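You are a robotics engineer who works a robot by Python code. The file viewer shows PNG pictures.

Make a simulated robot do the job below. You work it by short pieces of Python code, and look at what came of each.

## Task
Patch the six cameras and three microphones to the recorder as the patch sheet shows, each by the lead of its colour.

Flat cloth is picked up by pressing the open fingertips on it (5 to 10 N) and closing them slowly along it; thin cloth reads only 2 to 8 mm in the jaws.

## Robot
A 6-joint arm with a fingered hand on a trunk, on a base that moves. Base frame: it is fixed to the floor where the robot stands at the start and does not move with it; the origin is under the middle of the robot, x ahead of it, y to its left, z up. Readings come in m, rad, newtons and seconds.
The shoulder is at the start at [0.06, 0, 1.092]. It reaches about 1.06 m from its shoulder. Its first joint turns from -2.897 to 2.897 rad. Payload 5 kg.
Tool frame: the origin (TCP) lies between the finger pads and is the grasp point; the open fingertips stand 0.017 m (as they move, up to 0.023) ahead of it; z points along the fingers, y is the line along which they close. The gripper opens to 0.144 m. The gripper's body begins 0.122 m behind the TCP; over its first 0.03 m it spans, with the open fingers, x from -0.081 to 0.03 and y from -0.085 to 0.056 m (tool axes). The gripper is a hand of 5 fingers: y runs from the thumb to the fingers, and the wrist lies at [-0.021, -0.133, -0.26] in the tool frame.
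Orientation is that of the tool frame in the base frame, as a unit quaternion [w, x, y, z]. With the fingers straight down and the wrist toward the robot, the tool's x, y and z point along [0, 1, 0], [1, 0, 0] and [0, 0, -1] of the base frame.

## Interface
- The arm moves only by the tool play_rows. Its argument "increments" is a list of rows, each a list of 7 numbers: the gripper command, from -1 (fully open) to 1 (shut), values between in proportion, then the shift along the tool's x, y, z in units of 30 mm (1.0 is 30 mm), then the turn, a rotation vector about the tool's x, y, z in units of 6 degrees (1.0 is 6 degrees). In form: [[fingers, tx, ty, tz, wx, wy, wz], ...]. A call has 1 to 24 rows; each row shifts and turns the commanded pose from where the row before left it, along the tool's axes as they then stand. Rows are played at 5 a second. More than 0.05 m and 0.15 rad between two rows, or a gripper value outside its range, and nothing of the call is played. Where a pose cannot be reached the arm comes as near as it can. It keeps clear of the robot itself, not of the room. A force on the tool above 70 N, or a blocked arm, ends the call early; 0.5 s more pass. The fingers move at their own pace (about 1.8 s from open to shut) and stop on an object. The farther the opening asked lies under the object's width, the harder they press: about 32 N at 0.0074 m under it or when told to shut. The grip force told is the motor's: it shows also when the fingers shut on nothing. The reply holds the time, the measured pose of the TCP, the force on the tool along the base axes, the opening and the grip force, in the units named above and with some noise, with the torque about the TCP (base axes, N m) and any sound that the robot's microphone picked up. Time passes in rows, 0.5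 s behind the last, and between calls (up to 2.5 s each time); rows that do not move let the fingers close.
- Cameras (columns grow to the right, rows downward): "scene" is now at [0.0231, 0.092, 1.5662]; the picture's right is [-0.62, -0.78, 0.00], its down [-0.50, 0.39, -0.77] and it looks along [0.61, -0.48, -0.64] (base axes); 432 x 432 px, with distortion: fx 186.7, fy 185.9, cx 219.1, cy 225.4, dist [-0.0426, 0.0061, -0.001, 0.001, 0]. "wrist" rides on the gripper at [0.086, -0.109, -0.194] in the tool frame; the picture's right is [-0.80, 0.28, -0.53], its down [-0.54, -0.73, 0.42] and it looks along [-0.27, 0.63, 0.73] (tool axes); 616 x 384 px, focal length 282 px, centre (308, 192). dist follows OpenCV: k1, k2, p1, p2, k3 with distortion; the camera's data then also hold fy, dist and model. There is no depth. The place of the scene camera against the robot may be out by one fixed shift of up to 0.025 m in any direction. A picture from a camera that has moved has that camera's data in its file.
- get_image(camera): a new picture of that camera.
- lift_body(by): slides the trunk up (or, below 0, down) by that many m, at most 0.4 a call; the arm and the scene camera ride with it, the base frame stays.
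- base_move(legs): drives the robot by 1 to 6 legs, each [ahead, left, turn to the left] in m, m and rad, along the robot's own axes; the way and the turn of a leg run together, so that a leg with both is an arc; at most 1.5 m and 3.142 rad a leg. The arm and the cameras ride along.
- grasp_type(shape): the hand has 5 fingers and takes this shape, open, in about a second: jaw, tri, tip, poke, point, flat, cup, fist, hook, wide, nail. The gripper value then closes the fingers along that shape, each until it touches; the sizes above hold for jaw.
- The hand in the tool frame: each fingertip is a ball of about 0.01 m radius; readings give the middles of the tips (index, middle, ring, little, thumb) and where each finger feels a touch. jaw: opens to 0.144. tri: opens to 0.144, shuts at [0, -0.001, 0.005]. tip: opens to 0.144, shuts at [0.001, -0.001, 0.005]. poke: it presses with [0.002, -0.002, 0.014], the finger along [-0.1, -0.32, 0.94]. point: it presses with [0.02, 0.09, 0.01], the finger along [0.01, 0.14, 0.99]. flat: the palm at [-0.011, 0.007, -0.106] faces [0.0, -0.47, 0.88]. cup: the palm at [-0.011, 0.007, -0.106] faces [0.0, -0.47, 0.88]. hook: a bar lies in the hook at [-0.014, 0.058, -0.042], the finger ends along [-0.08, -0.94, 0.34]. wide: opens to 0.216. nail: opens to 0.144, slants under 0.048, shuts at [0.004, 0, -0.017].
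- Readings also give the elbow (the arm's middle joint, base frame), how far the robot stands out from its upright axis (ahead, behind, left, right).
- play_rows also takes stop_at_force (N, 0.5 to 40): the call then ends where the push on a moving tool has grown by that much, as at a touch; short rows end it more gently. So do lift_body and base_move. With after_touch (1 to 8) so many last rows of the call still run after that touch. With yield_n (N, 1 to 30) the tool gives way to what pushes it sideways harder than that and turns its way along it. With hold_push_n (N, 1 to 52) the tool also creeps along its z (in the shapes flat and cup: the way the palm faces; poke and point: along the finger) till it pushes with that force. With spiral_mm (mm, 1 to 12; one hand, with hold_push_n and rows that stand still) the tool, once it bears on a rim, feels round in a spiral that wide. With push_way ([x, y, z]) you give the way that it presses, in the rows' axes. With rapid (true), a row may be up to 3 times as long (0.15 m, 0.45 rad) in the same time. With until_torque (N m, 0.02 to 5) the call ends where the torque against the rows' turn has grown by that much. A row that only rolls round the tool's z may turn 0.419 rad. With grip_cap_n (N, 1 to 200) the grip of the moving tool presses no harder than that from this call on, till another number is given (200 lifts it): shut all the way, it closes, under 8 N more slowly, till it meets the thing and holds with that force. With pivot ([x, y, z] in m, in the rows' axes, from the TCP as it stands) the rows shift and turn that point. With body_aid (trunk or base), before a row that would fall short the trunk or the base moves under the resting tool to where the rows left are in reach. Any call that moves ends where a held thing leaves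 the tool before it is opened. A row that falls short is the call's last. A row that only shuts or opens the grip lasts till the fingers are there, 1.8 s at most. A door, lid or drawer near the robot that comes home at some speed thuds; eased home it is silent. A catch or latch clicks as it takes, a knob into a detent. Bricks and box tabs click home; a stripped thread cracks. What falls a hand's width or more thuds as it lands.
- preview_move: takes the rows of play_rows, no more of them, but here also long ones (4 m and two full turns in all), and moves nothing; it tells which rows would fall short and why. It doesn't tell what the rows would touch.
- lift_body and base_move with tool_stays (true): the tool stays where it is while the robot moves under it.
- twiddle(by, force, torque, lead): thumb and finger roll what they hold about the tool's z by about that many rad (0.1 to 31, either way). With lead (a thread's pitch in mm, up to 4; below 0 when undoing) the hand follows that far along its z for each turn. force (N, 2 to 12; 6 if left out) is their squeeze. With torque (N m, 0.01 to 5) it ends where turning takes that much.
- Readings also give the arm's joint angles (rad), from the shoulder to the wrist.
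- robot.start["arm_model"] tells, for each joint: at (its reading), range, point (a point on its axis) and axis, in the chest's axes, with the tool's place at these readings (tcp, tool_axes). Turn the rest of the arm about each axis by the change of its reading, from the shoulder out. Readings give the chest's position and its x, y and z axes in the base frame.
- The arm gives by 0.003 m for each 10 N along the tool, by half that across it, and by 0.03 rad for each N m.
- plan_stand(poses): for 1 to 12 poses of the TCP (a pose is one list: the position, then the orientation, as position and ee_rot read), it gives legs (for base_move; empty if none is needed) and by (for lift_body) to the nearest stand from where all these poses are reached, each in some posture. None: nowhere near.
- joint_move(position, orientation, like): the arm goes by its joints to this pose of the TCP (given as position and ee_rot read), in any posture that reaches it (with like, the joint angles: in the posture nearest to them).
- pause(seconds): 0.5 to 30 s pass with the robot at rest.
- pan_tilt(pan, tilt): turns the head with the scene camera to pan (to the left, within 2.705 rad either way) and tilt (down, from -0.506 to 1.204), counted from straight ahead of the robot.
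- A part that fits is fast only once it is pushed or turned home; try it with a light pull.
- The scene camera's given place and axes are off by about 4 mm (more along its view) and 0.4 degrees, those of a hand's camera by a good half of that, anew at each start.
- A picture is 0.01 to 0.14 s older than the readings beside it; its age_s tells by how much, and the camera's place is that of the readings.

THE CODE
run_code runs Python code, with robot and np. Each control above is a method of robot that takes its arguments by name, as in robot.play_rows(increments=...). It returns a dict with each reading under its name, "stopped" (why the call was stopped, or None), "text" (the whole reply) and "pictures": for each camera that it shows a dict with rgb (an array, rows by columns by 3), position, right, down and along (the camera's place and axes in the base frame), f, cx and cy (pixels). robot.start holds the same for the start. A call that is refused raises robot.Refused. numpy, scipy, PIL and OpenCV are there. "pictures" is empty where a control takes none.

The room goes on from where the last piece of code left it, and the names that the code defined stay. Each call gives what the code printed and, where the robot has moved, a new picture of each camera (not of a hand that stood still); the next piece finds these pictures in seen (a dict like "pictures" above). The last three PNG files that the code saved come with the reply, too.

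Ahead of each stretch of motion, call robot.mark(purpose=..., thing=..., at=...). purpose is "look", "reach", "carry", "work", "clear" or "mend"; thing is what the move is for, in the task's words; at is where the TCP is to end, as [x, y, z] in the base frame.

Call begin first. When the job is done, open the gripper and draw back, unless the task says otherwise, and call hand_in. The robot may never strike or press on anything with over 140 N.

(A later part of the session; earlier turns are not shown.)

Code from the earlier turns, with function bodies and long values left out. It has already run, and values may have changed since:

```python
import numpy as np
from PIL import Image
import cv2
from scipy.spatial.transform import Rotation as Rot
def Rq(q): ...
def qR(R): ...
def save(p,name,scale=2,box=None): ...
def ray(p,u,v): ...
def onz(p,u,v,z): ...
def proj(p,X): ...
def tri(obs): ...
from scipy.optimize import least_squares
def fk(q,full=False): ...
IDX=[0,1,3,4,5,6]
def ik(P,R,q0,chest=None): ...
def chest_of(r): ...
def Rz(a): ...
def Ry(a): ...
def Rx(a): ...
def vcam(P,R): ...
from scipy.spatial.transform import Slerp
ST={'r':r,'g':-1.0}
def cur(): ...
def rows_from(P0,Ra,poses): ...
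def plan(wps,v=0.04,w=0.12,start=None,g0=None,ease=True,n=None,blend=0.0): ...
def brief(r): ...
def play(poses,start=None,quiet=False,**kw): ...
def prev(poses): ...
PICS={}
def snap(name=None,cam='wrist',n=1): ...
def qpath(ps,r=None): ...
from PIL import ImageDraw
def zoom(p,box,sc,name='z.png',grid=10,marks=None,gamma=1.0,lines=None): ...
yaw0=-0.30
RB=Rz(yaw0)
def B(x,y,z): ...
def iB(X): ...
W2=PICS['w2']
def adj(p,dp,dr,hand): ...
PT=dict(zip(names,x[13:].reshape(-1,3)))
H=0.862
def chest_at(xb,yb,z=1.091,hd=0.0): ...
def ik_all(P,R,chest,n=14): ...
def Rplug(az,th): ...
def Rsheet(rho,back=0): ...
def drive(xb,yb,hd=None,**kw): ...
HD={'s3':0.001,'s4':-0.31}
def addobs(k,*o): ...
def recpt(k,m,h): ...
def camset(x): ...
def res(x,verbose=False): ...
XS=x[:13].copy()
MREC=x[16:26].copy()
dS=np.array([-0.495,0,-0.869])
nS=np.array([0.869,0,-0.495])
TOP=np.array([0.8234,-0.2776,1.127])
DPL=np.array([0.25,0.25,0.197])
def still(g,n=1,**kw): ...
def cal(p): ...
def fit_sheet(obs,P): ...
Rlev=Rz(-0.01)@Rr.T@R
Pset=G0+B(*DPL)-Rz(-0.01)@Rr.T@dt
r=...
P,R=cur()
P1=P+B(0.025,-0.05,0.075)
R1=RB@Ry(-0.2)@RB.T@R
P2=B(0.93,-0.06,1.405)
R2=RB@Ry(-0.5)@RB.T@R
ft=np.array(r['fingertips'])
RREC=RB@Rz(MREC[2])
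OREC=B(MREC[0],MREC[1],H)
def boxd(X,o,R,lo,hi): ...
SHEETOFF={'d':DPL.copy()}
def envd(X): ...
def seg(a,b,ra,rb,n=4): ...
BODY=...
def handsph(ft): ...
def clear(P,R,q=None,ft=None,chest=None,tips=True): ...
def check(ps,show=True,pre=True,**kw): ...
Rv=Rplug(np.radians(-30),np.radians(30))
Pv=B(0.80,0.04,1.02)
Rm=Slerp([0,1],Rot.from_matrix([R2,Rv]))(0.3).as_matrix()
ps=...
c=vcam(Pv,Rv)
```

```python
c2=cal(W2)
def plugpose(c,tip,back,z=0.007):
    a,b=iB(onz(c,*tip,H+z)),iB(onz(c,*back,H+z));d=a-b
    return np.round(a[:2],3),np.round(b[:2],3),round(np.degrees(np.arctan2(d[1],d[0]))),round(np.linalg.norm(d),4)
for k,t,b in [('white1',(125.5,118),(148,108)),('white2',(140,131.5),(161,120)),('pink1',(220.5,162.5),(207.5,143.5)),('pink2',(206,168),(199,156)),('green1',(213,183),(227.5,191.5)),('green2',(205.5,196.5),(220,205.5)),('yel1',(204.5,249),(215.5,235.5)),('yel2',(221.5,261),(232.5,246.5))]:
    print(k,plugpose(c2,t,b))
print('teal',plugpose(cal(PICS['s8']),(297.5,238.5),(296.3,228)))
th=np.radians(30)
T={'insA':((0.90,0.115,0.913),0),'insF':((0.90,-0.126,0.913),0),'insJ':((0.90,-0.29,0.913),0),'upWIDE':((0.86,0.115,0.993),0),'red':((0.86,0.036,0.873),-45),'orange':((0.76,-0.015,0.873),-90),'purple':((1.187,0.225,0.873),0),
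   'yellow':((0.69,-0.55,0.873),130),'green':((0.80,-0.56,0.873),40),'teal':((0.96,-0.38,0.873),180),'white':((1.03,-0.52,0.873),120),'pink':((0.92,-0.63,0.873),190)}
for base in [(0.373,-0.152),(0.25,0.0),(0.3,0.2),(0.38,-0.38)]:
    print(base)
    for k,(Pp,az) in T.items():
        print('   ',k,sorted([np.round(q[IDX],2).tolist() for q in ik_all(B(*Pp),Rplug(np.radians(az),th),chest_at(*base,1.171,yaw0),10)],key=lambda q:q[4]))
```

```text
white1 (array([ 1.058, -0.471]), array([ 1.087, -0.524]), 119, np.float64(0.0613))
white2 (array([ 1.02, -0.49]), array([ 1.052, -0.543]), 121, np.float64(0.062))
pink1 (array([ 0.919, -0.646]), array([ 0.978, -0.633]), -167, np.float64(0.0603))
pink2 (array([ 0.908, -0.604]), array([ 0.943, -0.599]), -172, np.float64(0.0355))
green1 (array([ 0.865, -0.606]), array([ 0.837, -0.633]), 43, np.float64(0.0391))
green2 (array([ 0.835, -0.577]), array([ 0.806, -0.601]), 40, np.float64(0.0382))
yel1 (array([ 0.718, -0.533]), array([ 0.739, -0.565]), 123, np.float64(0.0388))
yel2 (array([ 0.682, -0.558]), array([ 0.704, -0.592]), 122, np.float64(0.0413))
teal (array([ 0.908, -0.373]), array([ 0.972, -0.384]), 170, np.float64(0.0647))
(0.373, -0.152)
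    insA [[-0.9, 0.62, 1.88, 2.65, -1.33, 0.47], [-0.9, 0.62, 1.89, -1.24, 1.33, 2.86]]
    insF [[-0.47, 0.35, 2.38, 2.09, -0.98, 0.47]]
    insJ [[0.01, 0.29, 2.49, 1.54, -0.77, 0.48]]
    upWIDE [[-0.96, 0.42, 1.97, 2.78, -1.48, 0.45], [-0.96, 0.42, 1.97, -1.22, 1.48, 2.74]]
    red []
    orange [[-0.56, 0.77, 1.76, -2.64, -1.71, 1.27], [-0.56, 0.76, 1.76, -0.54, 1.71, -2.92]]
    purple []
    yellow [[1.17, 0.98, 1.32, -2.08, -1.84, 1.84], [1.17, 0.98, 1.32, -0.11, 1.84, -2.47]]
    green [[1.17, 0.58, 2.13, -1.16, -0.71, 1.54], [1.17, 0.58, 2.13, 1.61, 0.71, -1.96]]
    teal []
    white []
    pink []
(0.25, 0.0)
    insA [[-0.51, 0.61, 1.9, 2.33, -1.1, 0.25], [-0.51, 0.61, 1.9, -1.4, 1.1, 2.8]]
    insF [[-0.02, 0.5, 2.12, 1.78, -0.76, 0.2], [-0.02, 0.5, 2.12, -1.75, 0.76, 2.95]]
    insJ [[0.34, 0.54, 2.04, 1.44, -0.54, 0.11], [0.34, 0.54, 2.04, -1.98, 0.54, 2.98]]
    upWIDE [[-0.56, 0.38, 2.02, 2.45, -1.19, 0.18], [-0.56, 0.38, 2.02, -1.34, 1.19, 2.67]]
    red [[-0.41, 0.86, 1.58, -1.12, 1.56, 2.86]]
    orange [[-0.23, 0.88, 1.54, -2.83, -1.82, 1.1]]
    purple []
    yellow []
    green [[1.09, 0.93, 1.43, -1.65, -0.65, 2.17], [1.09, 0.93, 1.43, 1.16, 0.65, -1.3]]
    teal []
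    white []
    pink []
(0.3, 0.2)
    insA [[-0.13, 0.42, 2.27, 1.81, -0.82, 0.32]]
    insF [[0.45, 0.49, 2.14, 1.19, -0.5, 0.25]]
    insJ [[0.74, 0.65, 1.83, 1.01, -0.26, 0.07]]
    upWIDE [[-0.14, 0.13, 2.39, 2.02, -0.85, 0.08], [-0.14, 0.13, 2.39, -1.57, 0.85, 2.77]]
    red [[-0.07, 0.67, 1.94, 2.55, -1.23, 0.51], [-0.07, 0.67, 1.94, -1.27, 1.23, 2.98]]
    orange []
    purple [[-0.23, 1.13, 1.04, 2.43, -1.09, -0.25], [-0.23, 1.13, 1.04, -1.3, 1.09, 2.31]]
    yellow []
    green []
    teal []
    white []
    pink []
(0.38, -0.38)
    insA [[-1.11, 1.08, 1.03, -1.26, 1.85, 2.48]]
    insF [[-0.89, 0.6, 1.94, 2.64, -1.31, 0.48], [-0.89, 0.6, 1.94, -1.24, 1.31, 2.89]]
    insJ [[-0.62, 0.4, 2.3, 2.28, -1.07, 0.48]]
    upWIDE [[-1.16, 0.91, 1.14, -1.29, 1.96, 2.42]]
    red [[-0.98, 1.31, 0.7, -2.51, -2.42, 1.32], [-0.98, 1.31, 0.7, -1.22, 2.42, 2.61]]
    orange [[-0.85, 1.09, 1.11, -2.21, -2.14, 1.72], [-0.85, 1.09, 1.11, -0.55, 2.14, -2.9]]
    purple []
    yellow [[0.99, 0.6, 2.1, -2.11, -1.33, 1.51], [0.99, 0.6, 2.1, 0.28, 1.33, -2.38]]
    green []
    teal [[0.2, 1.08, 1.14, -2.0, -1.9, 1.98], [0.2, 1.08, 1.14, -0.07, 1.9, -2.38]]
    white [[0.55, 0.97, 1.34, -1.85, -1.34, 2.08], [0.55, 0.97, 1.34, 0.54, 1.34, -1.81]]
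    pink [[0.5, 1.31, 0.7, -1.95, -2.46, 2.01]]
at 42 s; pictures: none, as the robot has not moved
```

```python
def iku(P,R,q0,chest):
    c,A=chest;P=A.T@(np.array(P)-c);R=A.T@R;q=np.array(q0,float)
    def f(x):
        q[IDX]=x;p_,R_=fk(q);return np.r_[p_-P,0.2*Rot.from_matrix(R_@R.T).as_rotvec()]
    o=least_squares(f,np.array(q0)[IDX]);q[IDX]=o.x;return q.copy(),np.linalg.norm(o.fun)
qp=np.array([-0.3,0.5,0,1.9,-1.3,1.1,2.7])
for zc in (1.17,1.05,0.95):
  for base in [(0.25,0.0),(0.15,0.0),(0.25,0.2),(0.15,0.35)]:
    out=[]
    for k in ['insA','insF','insJ','upWIDE','red','orange']:
        Pp,az=T[k];q,e=iku(B(*Pp),Rplug(np.radians(az),th),qp,chest_at(*base,zc,yaw0))
        out.append(f"{k}:{q[1]:.1f},{q[3]:.1f},{q[5]:.1f},[{q[6]:.2f}]" if e<1e-4 else f"{k}:--")
    print(zc,base,' '.join(out))
```

```text
1.17 (0.25, 0.0) insA:0.6,1.9,1.1,[2.80] insF:0.5,2.1,0.8,[2.94] insJ:0.5,2.0,0.5,[2.97] upWIDE:0.4,2.0,1.2,[2.66] red:0.9,1.6,1.6,[2.86] orange:0.9,1.5,1.8,[3.10]
1.17 (0.15, 0.0) insA:0.8,1.6,1.1,[2.59] insF:0.7,1.8,0.8,[2.68] insJ:0.7,1.7,0.6,[2.62] upWIDE:0.6,1.7,1.2,[2.50] red:1.1,1.1,1.8,[2.61] orange:1.1,1.0,2.1,[2.84]
1.17 (0.25, 0.2) insA:0.5,2.1,0.8,[2.92] insF:0.6,2.0,0.5,[2.96] insJ:0.7,1.7,0.3,[2.74] upWIDE:0.2,2.2,0.9,[2.71] red:0.8,1.8,1.3,[2.87] orange:0.8,1.6,1.7,[2.96]
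1.17 (0.15, 0.35) insA:0.7,1.7,0.6,[2.66] insF:0.9,1.4,0.4,[2.18] insJ:1.2,0.7,-0.5,[4.59] upWIDE:0.5,1.9,0.6,[2.48] red:1.0,1.3,1.3,[2.56] orange:1.2,0.9,2.0,[2.53]
1.05 (0.25, 0.0) insA:0.4,1.9,1.3,[2.50] insF:0.2,2.1,0.8,[2.49] insJ:0.3,2.0,0.5,[2.39] upWIDE:0.2,1.9,1.4,[2.34] red:0.6,1.6,1.8,[2.66] orange:0.7,1.6,2.1,[2.91]
1.05 (0.15, 0.0) insA:0.6,1.6,1.3,[2.34] insF:0.5,1.8,0.9,[2.33] insJ:0.5,1.7,0.6,[2.17] upWIDE:0.4,1.6,1.4,[2.22] red:0.9,1.2,1.9,[2.42] orange:0.9,1.1,2.4,[2.62]
1.05 (0.25, 0.2) insA:0.2,2.1,0.9,[2.50] insF:0.3,2.0,0.5,[2.34] insJ:0.5,1.7,0.3,[1.83] upWIDE:0.0,2.2,1.0,[2.26] red:0.5,1.8,1.5,[2.63] orange:0.6,1.6,1.9,[2.76]
1.05 (0.15, 0.35) insA:0.5,1.7,0.7,[2.25] insF:0.7,1.4,0.5,[1.69] insJ:1.1,0.7,0.7,[1.02] upWIDE:0.3,1.8,0.8,[2.04] red:0.8,1.3,1.4,[2.36] orange:1.0,0.9,2.2,[2.33]
0.95 (0.25, 0.0) insA:0.3,1.8,1.4,[2.25] insF:0.1,2.0,1.0,[2.14] insJ:0.1,1.9,0.7,[1.93] upWIDE:0.1,1.8,1.6,[2.08] red:0.5,1.5,2.0,[2.43] orange:0.5,1.5,2.4,[2.67]
0.95 (0.15, 0.0) insA:0.5,1.5,1.4,[2.11] insF:0.3,1.7,1.0,[2.04] insJ:0.4,1.6,0.8,[1.84] upWIDE:0.3,1.5,1.6,[1.98] red:0.8,1.1,2.1,[2.20] orange:0.8,1.0,2.8,[2.20]
0.95 (0.25, 0.2) insA:0.1,2.0,1.0,[2.17] insF:0.2,1.9,0.6,[1.86] insJ:0.4,1.6,0.5,[1.37] upWIDE:-0.1,2.0,1.2,[1.95] red:0.4,1.7,1.7,[2.41] orange:0.5,1.5,2.2,[2.53]
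0.95 (0.15, 0.35) insA:0.4,1.6,0.8,[1.92] insF:0.6,1.3,0.7,[1.39] insJ:1.1,0.5,0.9,[0.84] upWIDE:0.2,1.7,0.9,[1.72] red:0.7,1.3,1.6,[2.15] orange:0.9,0.8,2.4,[2.06]
at 42 s; pictures: none, as the robot has not moved
```

```python
ps=plan([(P1,R1,0.2),(P1+B(-0.01,-0.005,0.03),RB@Ry(-0.32)@RB.T@R,0.2),(B(0.96,-0.07,1.395),R2,0.2)],v=0.028,w=0.1,blend=0.7)
if check(ps):
    play(ps)
    robot.mark(purpose="reach",thing="the red lead's plug",at=list(B(0.861,0.036,0.873)))
    drive(0.27,0.17)
    ST['r']=robot.lift_body(by=-0.12);brief(ST['r'])
    ST['r']=robot.grasp_type(shape='nail');ST['g']=-1;print(ST['r']['text'])
    save(snap('w10',n=2),'w.png',3);save(snap('s10','scene',n=3),'s.png',3)
```

```text
11 rows; ikerr 0.0 max dq 0.17 end q [ 0.21 -0.08  1.57  0.3   1.4  -0.56] {'sheet': (0.018, 2)}
t:44.5 | position:[0.8942, -0.353, 1.3933] | ee_rot:[-0.201, 0.754, 0.583, 0.224] | ft_force:[-0.2, 0.0, -0.5] | ft_torque:[0.06, -0.04, -0.03] | opening:0.0565 | finger_force:0.1 | joint angles:[0.211, -0.075, 0.0, 1.564, 0.298, 1.407, -0.567] | stopped: None
    joints allow a turn about the tool's z of : [1.571, -1.745]
t:51.7 | position:[0.8918, -0.1337, 1.3943] | ee_rot:[-0.201, 0.754, 0.583, 0.224] | ft_force:[0.0, -1.1, 0.4] | ft_torque:[-0.01, 0.0, 0.0] | opening:0.0565 | finger_force:0.1 | joint angles:[0.211, -0.075, 0.0, 1.564, 0.298, 1.408, -0.567] | stopped: stopped in leg 1: the robot was blocked (the scanner: something stands in an arm's way); the commanded pose is now the measured one
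    stops so far : 1
    stopped in leg 1 : the robot was blocked (the scanner: something stands in an arm's way); the commanded pose is now the measured one
base in bench frame [0.307 0.051] -0.305 tcp [0.8915 0.1358 1.3943]
t:53.7 | position:[0.8934, -0.1335, 1.2734] | ee_rot:[-0.201, 0.754, 0.583, 0.224] | ft_force:[-0.2, 0.6, -0.1] | ft_torque:[-0.02, -0.01, 0.02] | opening:0.0565 | finger_force:0.1 | joint angles:[0.211, -0.075, 0.0, 1.566, 0.3, 1.405, -0.567] | stopped: None
    stops so far : 1
t: 54.6
position: [0.8932, -0.1336, 1.2733]
ee_rot: [-0.201, 0.754, 0.583, 0.224]
ft_force: [0.1, 0.2, 0.4]
ft_torque: [0.01, 0.05, -0.02]
opening: 0.1334
finger_force: 0.1
shape: nail
fingertips: [[0.0003, 0.0804, 0.004], [-0.0134, -0.0051, -0.0613], [-0.0365, -0.0111, -0.0748], [-0.0519, -0.0134, -0.0817], [0.0001, -0.0826, 0.003]]
joint angles: [0.209, -0.077, 0.0, 1.566, 0.298, 1.405, -0.567]
elbow: [0.3756, -0.0663, 1.4072]
trunk travel left (down, up): [-0.461, 0.129]
robot x, y, heading: [0.3088, -0.0419, -0.305]
stands out: [0.675, 0.319, 0.319, 0.319]
chest position: [0.3111, -0.0415, 1.0528]
chest axes: [[0.9534, -0.3017, -0.0006], [0.3017, 0.9534, -0.0003], [0.0007, 0.0001, 1.0]]
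head pan, tilt: [0.002, 0.901]
stops so far: 1
at 55 s; pictures: scene, wrist, w.png, s.png
```

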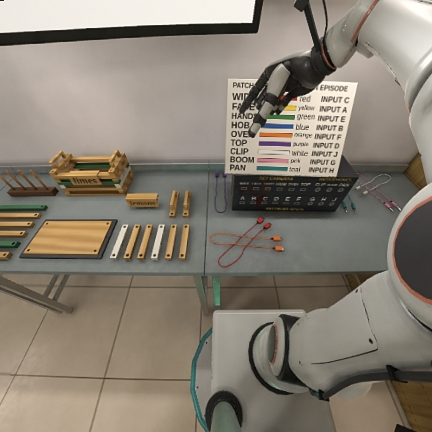

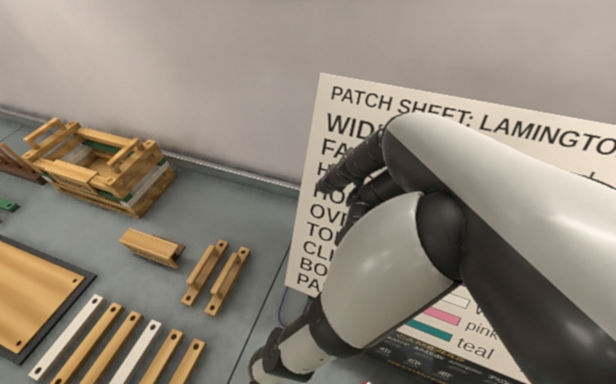

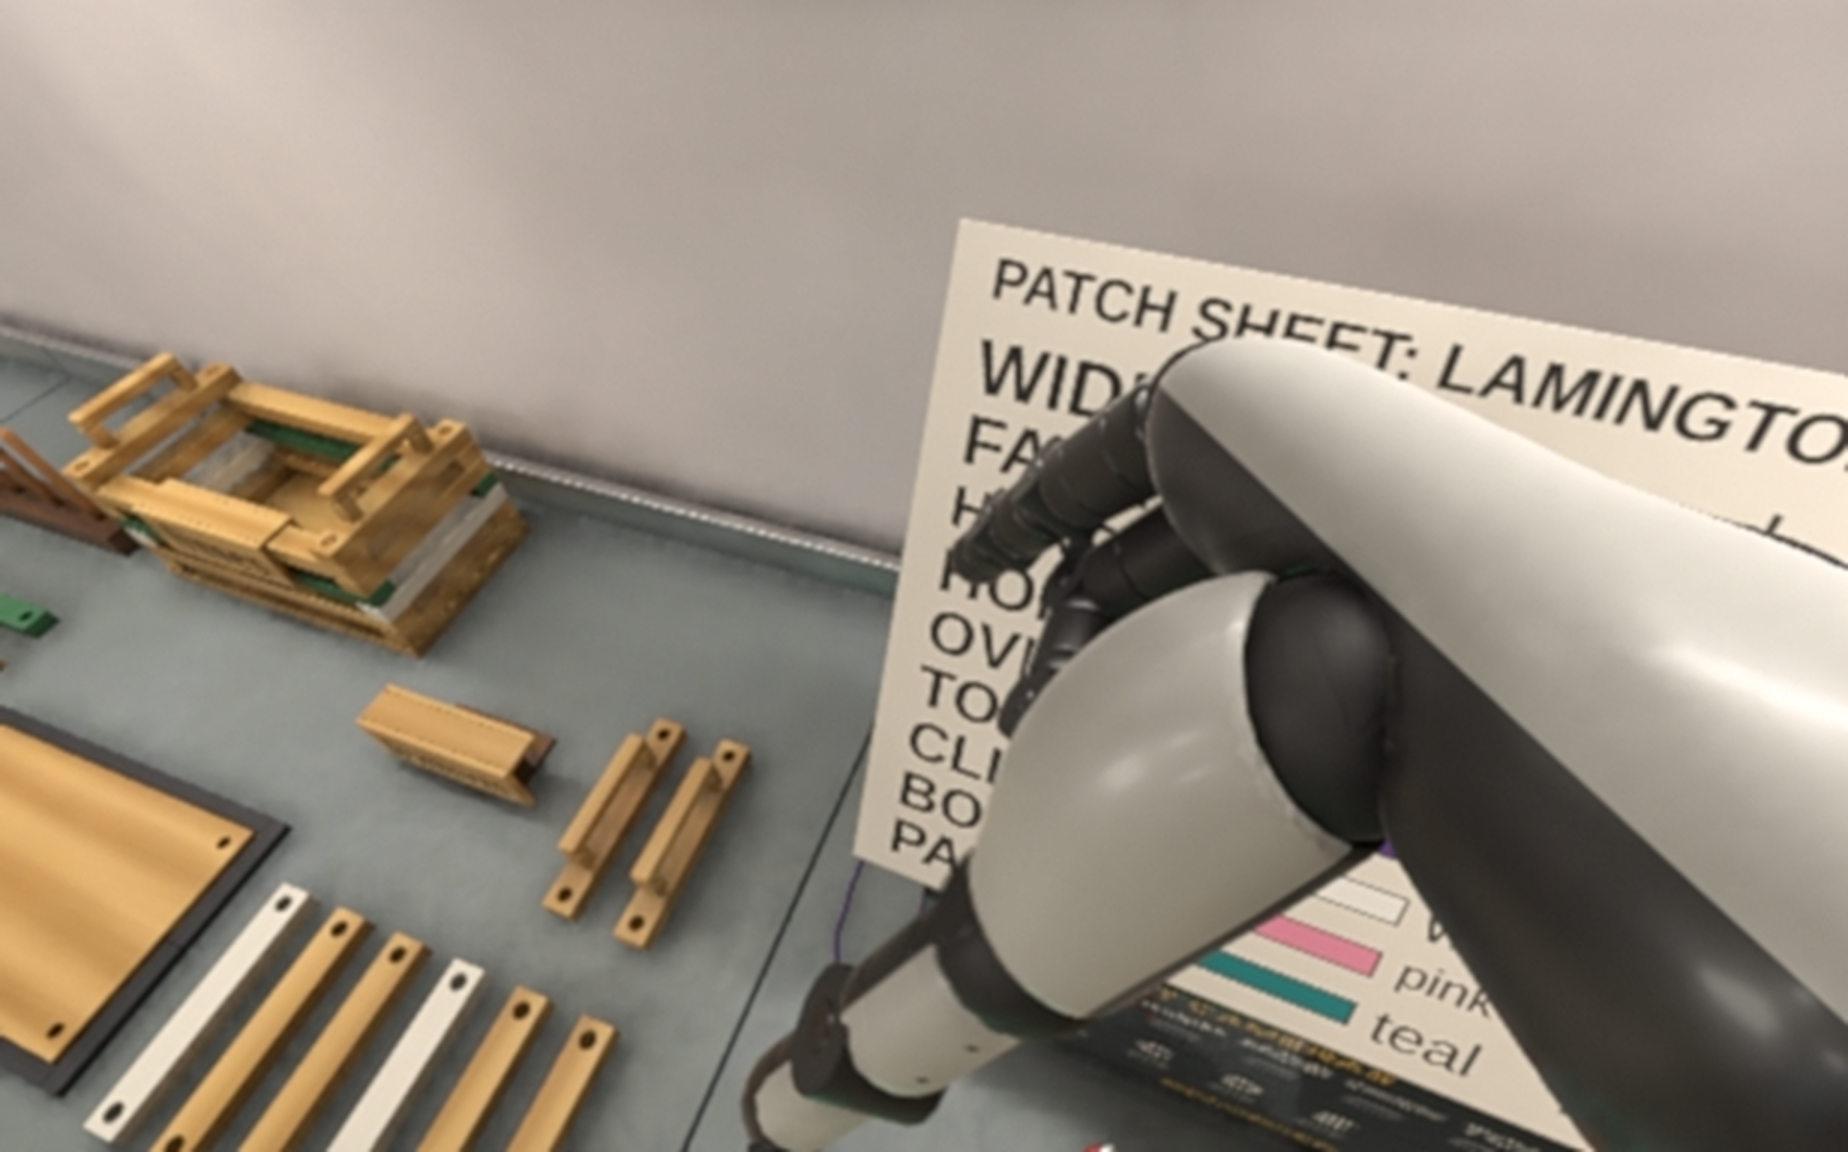

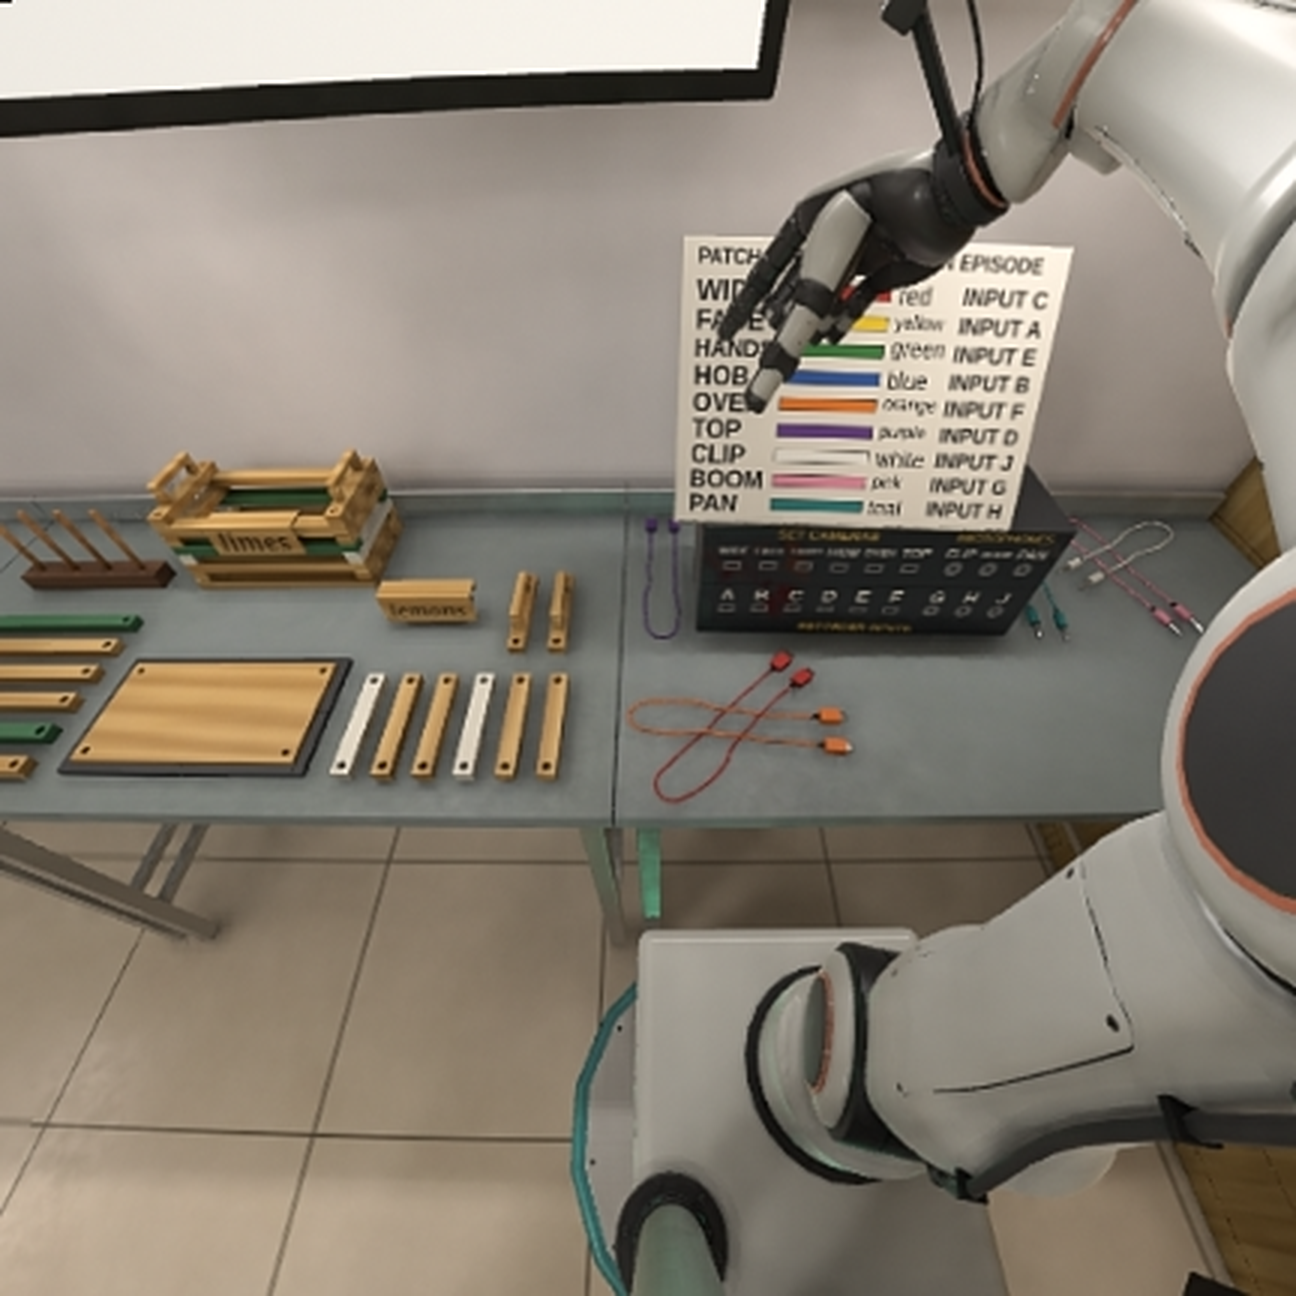

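```python
HD.update({'s10':-0.305,'s2':0.001,'s0':0.001,'s1':0.001,'s8':-0.308})
def cals(n): return adj(PICS[n],Rz(HD[n])@XS[1:4],XS[4:7],False)
X,e=tri([(cals('s3'),221.3,116.7),(cals('s4'),169.7,101.7),(cals('s10'),257.5,32.7),(cals('s0'),129,110)]);print('corner',np.round(iB(X),3),e)
c=cals('s10')
print([np.round(iB(onz(c,*uv,X[2])),3) for uv in [(0,46),(130,38)]]);c=cals('s3');print([np.round(iB(onz(c,*uv,X[2])),3) for uv in [(0,128)]])
for n,uv in [('s3',(228,0)),('s4',(153,0))]:
    c=cals(n);d=ray(c,*uv);print(n,[np.round(iB(c['position']+d*t),2).tolist() for t in(0.5,0.7,0.9,1.1,1.3)])
X2,e=tri([(cals('s3'),415,42),(cals('s1'),149,95),(cals('s0'),291,33)]);print('strip',np.round(iB(X2),3),e)
```

```text
corner [0.933 0.128 1.445] [array([-0.4,  0. ]), array([0.1, 0.6]), array([-0.4,  0.3]), array([ 0.4, -0.5])]
[array([0.823, 0.634, 1.445]), array([0.869, 0.395, 1.445])]
[array([0.769, 0.977, 1.445])]
s3 [[0.49, 0.12, 1.68], [0.68, 0.12, 1.73], [0.88, 0.11, 1.78], [1.07, 0.1, 1.83], [1.26, 0.09, 1.88]]
s4 [[0.9, 0.12, 1.61], [1.09, 0.16, 1.61], [1.29, 0.21, 1.61], [1.48, 0.25, 1.61], [1.68, 0.29, 1.61]]
strip [ 1.066 -0.694  1.723] [array([-0. , -0.4]), array([0. , 0.3]), array([ 0.2, -0.1])]
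at 55 s; pictures: none, as the robot has not moved
```

```python
_envd=envd
ux=np.array([-0.19,0.98,0]);ux/=np.linalg.norm(ux);uz=np.array([-0.18,-0.035,0.98]);uz-=ux*(uz@ux);uz/=np.linalg.norm(uz);RP=RB@np.stack([np.cross(ux,uz),ux,uz],1)
def envd(X):
    E=_envd(X)
    E['panel']=boxd(X,B(0.933,0.128,1.44),RP,(-0.01,-0.01,0),(0.07,1.2,0.8))
    E['strip']=boxd(X,np.zeros(3),RB,(1.03,-0.72,1.715),(1.25,0.4,1.78))
    return E
def handsph(ft):
    S=list(BODY)
    for i,(f,k) in enumerate(zip(ft[:4],[(0.012,0.04,-0.10),(-0.014,0.04,-0.10),(-0.038,0.038,-0.10),(-0.062,0.032,-0.11)])):
        f=np.array(f);k=np.array(k)
        if f[2]<-0.05:
            m=np.array([k[0],0.04,k[2]+0.05]);m2=np.array([k[0],0.012,k[2]+0.062]);S+=seg(f,m2,0.01,0.011,2)+seg(m2,m,0.011,0.012,2)+seg(m,k,0.012,0.013,3)
        else:
            m=(f+k)/2;m[1]=max(m[1]+0.012,0.04);S+=seg(f,m,0.01,0.012)+seg(m,k,0.012,0.013,3)
    S+=seg(ft[4],(0.008,-0.06,-0.09),0.01,0.022,6)
    return np.array(S)
print(clear(*cur(),ST['r']['joint angles']))
Rv=Rplug(np.radians(-25),np.radians(32));Pv=B(0.805,0.03,0.99)
P,R=cur();Rm=Slerp([0,1],Rot.from_matrix([R,Rv]))(0.3).as_matrix()
ps=plan([(B(0.86,0.09,1.15),Rm,0.2),(Pv,Rv,0.5)],v=0.035,w=0.12,blend=2)
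ok=check(ps);print(np.round(qpath(ps)[::3],2))
```

```text
{'bench': 0.24017795900494315, 'lip': 0.4306150569040057, 'wall': 0.265301001625299, 'rwall': 0.7661025793849909, 'rec': 0.19765857669527542, 'sheet': 0.046206581284652694, 'kit': 0.3493837739486311, 'panel': 0.05444939055154004, 'strip': 0.2892970878163433}
19 rows; ikerr 0.0 max dq 0.34 end q [-0.45 -0.02  2.21 -1.29  1.59  2.54] {'rec': (0.041, 9), 'sheet': (0.025, 5), 'panel': (0.066, 0)}
[[ 0.2  -0.12  0.    1.63  0.3   1.34 -0.51  0.  ]
 [ 0.16 -0.32  0.    1.98  0.26  0.94 -0.1   0.  ]
 [ 0.03 -0.46  0.    2.22 -0.17  0.67  0.69  0.  ]
 [-0.18 -0.48  0.    2.33 -0.88  0.8   1.61  0.  ]
 [-0.36 -0.37  0.    2.35 -1.22  1.14  2.11  0.  ]
 [-0.44 -0.17  0.    2.29 -1.31  1.43  2.39  0.  ]
 [-0.45 -0.02  0.    2.21 -1.29  1.59  2.54  0.  ]]
at 57 s; pictures: scene, wrist
```

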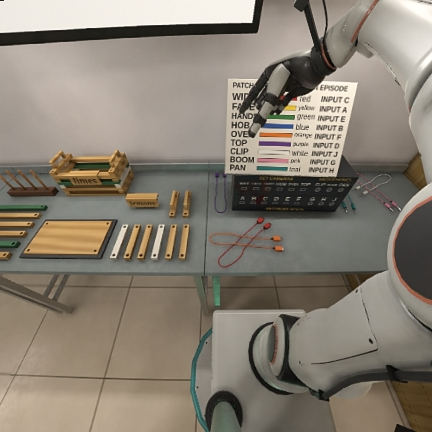

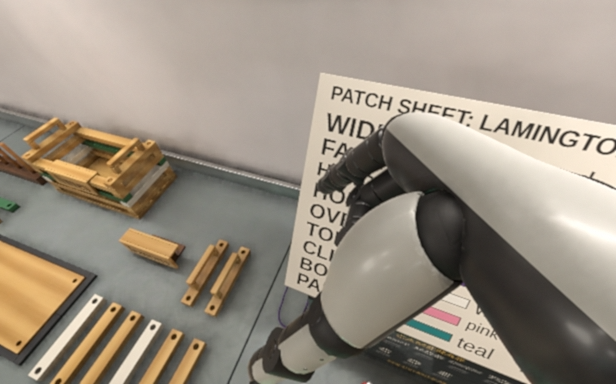

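```python
ps=plan([(B(0.845,0.09,1.16),Rm,0.25),(Pv,Rv,0.5)],v=0.035,w=0.11,blend=2)
if check(ps):
    play(ps);print(ST['r']['fingertips'])
    zoom(snap('w11',n=4),(0,0,616,384),3,'w.png',grid=20,gamma=0.8);zoom(snap('s11','scene',n=3),(140,100,400,310),5,'s.png')
```

```text
21 rows; ikerr 0.0 max dq 0.3 end q [-0.45 -0.02  2.21 -1.29  1.59  2.54] {'rec': (0.053, 10), 'sheet': (0.04, 5), 'panel': (0.065, 0)}
t:64.1 | position:[0.7785, -0.2109, 0.9898] | ee_rot:[0.099, 0.896, -0.348, 0.258] | ft_force:[-0.6, -0.4, -0.9] | ft_torque:[0.0, 0.0, 0.04] | opening:0.0362 | finger_force:0.1 | joint angles:[-0.442, -0.017, 0.0, 2.211, -1.288, 1.581, 2.539] | stopped: None
    joints allow a turn about the tool's z of : [1.222, -0.873]
    stops so far : 1
[[0.0034, 0.0291, -0.0166], [-0.0121, -0.0051, -0.067], [-0.0352, -0.0097, -0.0784], [-0.0513, -0.0123, -0.0885], [0.0021, -0.03, -0.0179]]
at 64 s; pictures: scene, wrist, w.png, s.png
```

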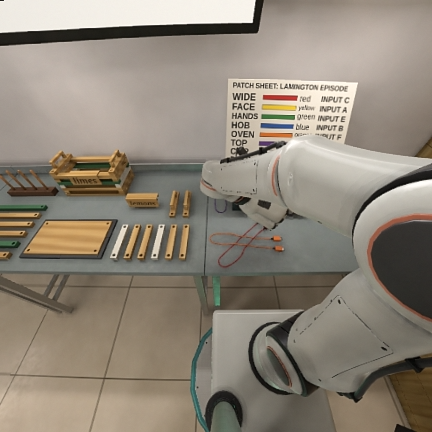

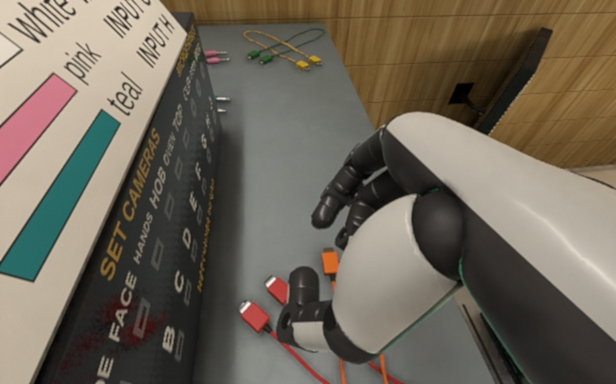

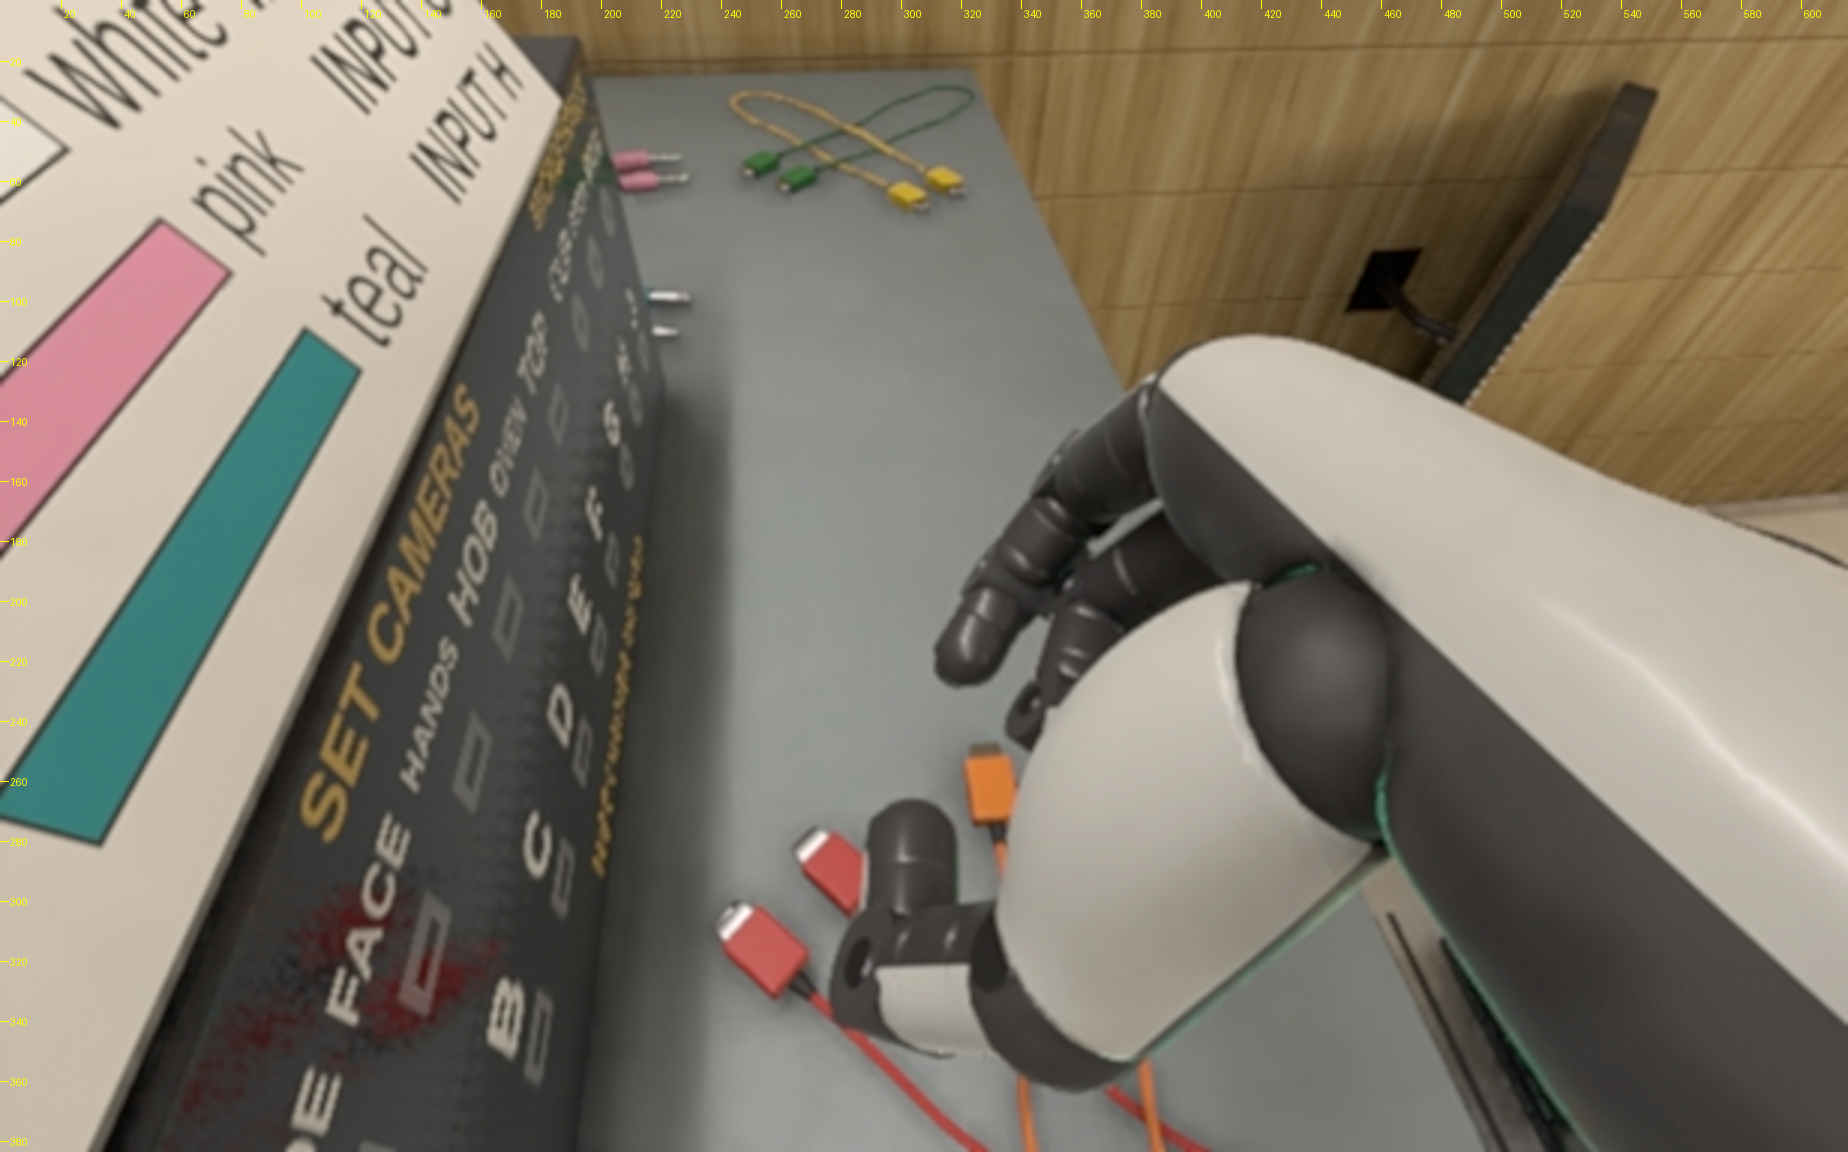

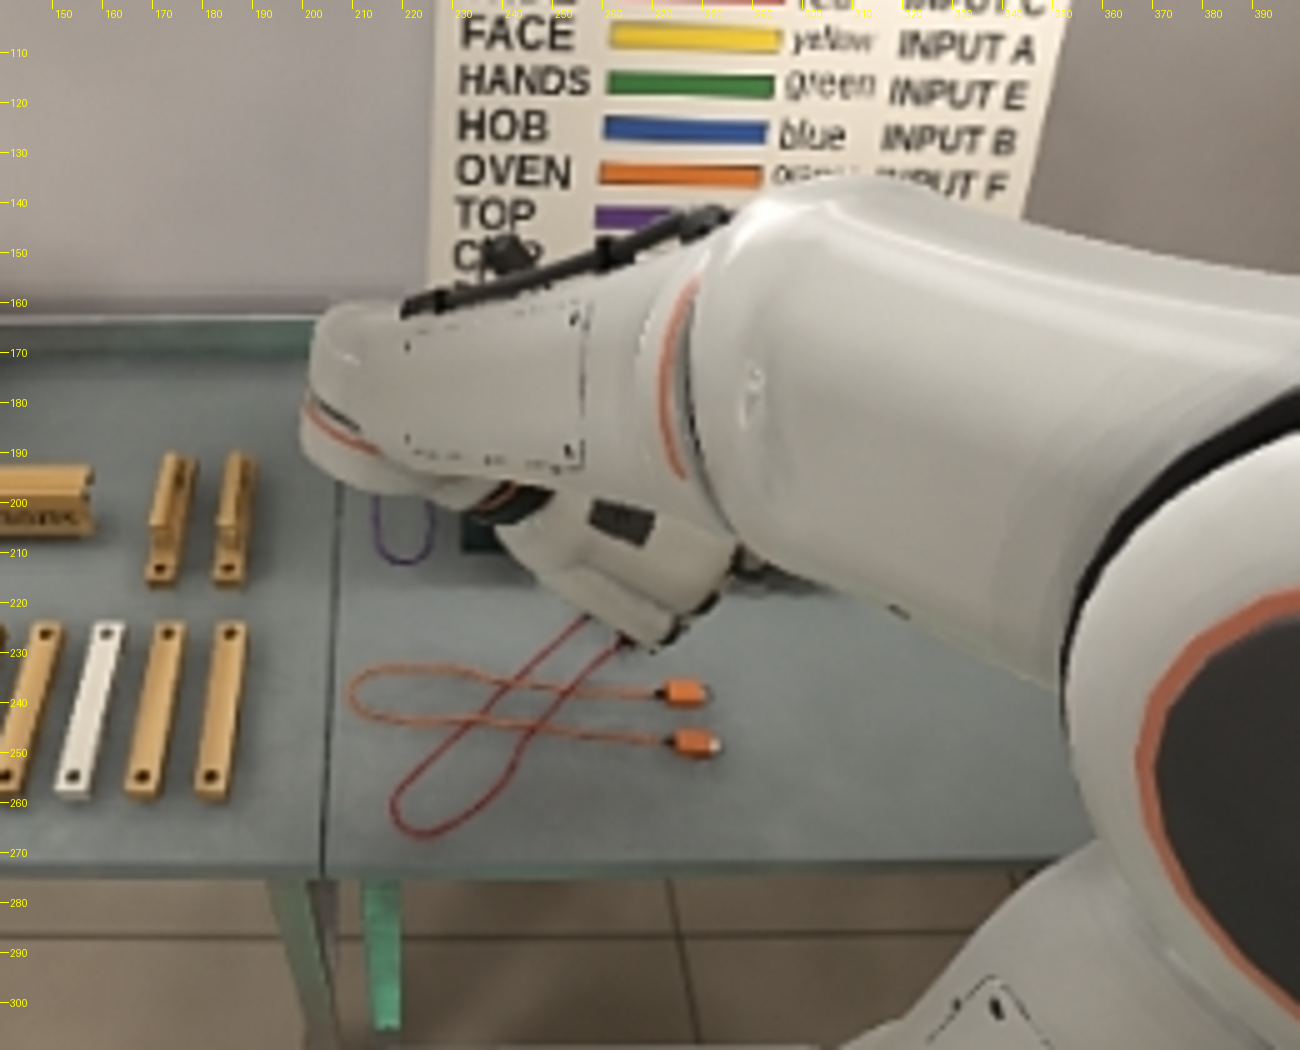

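```python
def rect(c,o,eu,ev,ur,vr,res=0.00025,gamma=1.0,ticks=0.01,label=True):
    us=np.arange(ur[0],ur[1],res);vs=np.arange(vr[0],vr[1],res)
    X=o+us[None,:,None]*eu+vs[:,None,None]*ev
    Xc=X.reshape(-1,3)-c['position'];z=Xc@c['along']
    if 'dist' in c: uv=proj(c,X.reshape(-1,3))
    else: uv=np.stack([c['cx']+c['f']*(Xc@c['right'])/z,c['cy']+c['f']*(Xc@c['down'])/z],1)
    uv[z<=0]=-10
    uv=uv.reshape(len(vs),len(us),2).astype(np.float32)
    a=cv2.remap(c['rgb'],uv[...,0],uv[...,1],cv2.INTER_CUBIC)
    if gamma!=1: a=(255*(a/255.)**gamma).astype(np.uint8)
    im=Image.fromarray(a)
    if label:
        d=ImageDraw.Draw(im)
        for u in np.arange(np.ceil(ur[0]/ticks),ur[1]/ticks)*ticks:
            x=(u-ur[0])/res;d.line([(x,0),(x,8)],fill=(255,255,0));d.text((x+2,8),f"{u*1000:.0f}",fill=(255,255,0))
        for v in np.arange(np.ceil(vr[0]/ticks),vr[1]/ticks)*ticks:
            y=(v-vr[0])/res;d.line([(0,y),(8,y)],fill=(255,255,0));d.text((10,y-5),f"{v*1000:.0f}",fill=(255,255,0))
    return im
c=cal(PICS['w11'])
rect(c,OREC,-RREC[:,1],np.array([0,0,-1.]),(0,0.48),(-0.2,0.0),res=0.00027,gamma=0.6,ticks=0.02).save('z1.png')
rect(c,np.array([0,0,H+0.011]),-RB[:,1],-RB[:,0],(-0.08,0.06),(-0.9,-0.72),res=0.00015).save('z2.png')
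zoom(PICS['w11'],(225,235,345,345),10,'z3.png')
```

```text
at 64 s; pictures: z1.png, z2.png, z3.png
```

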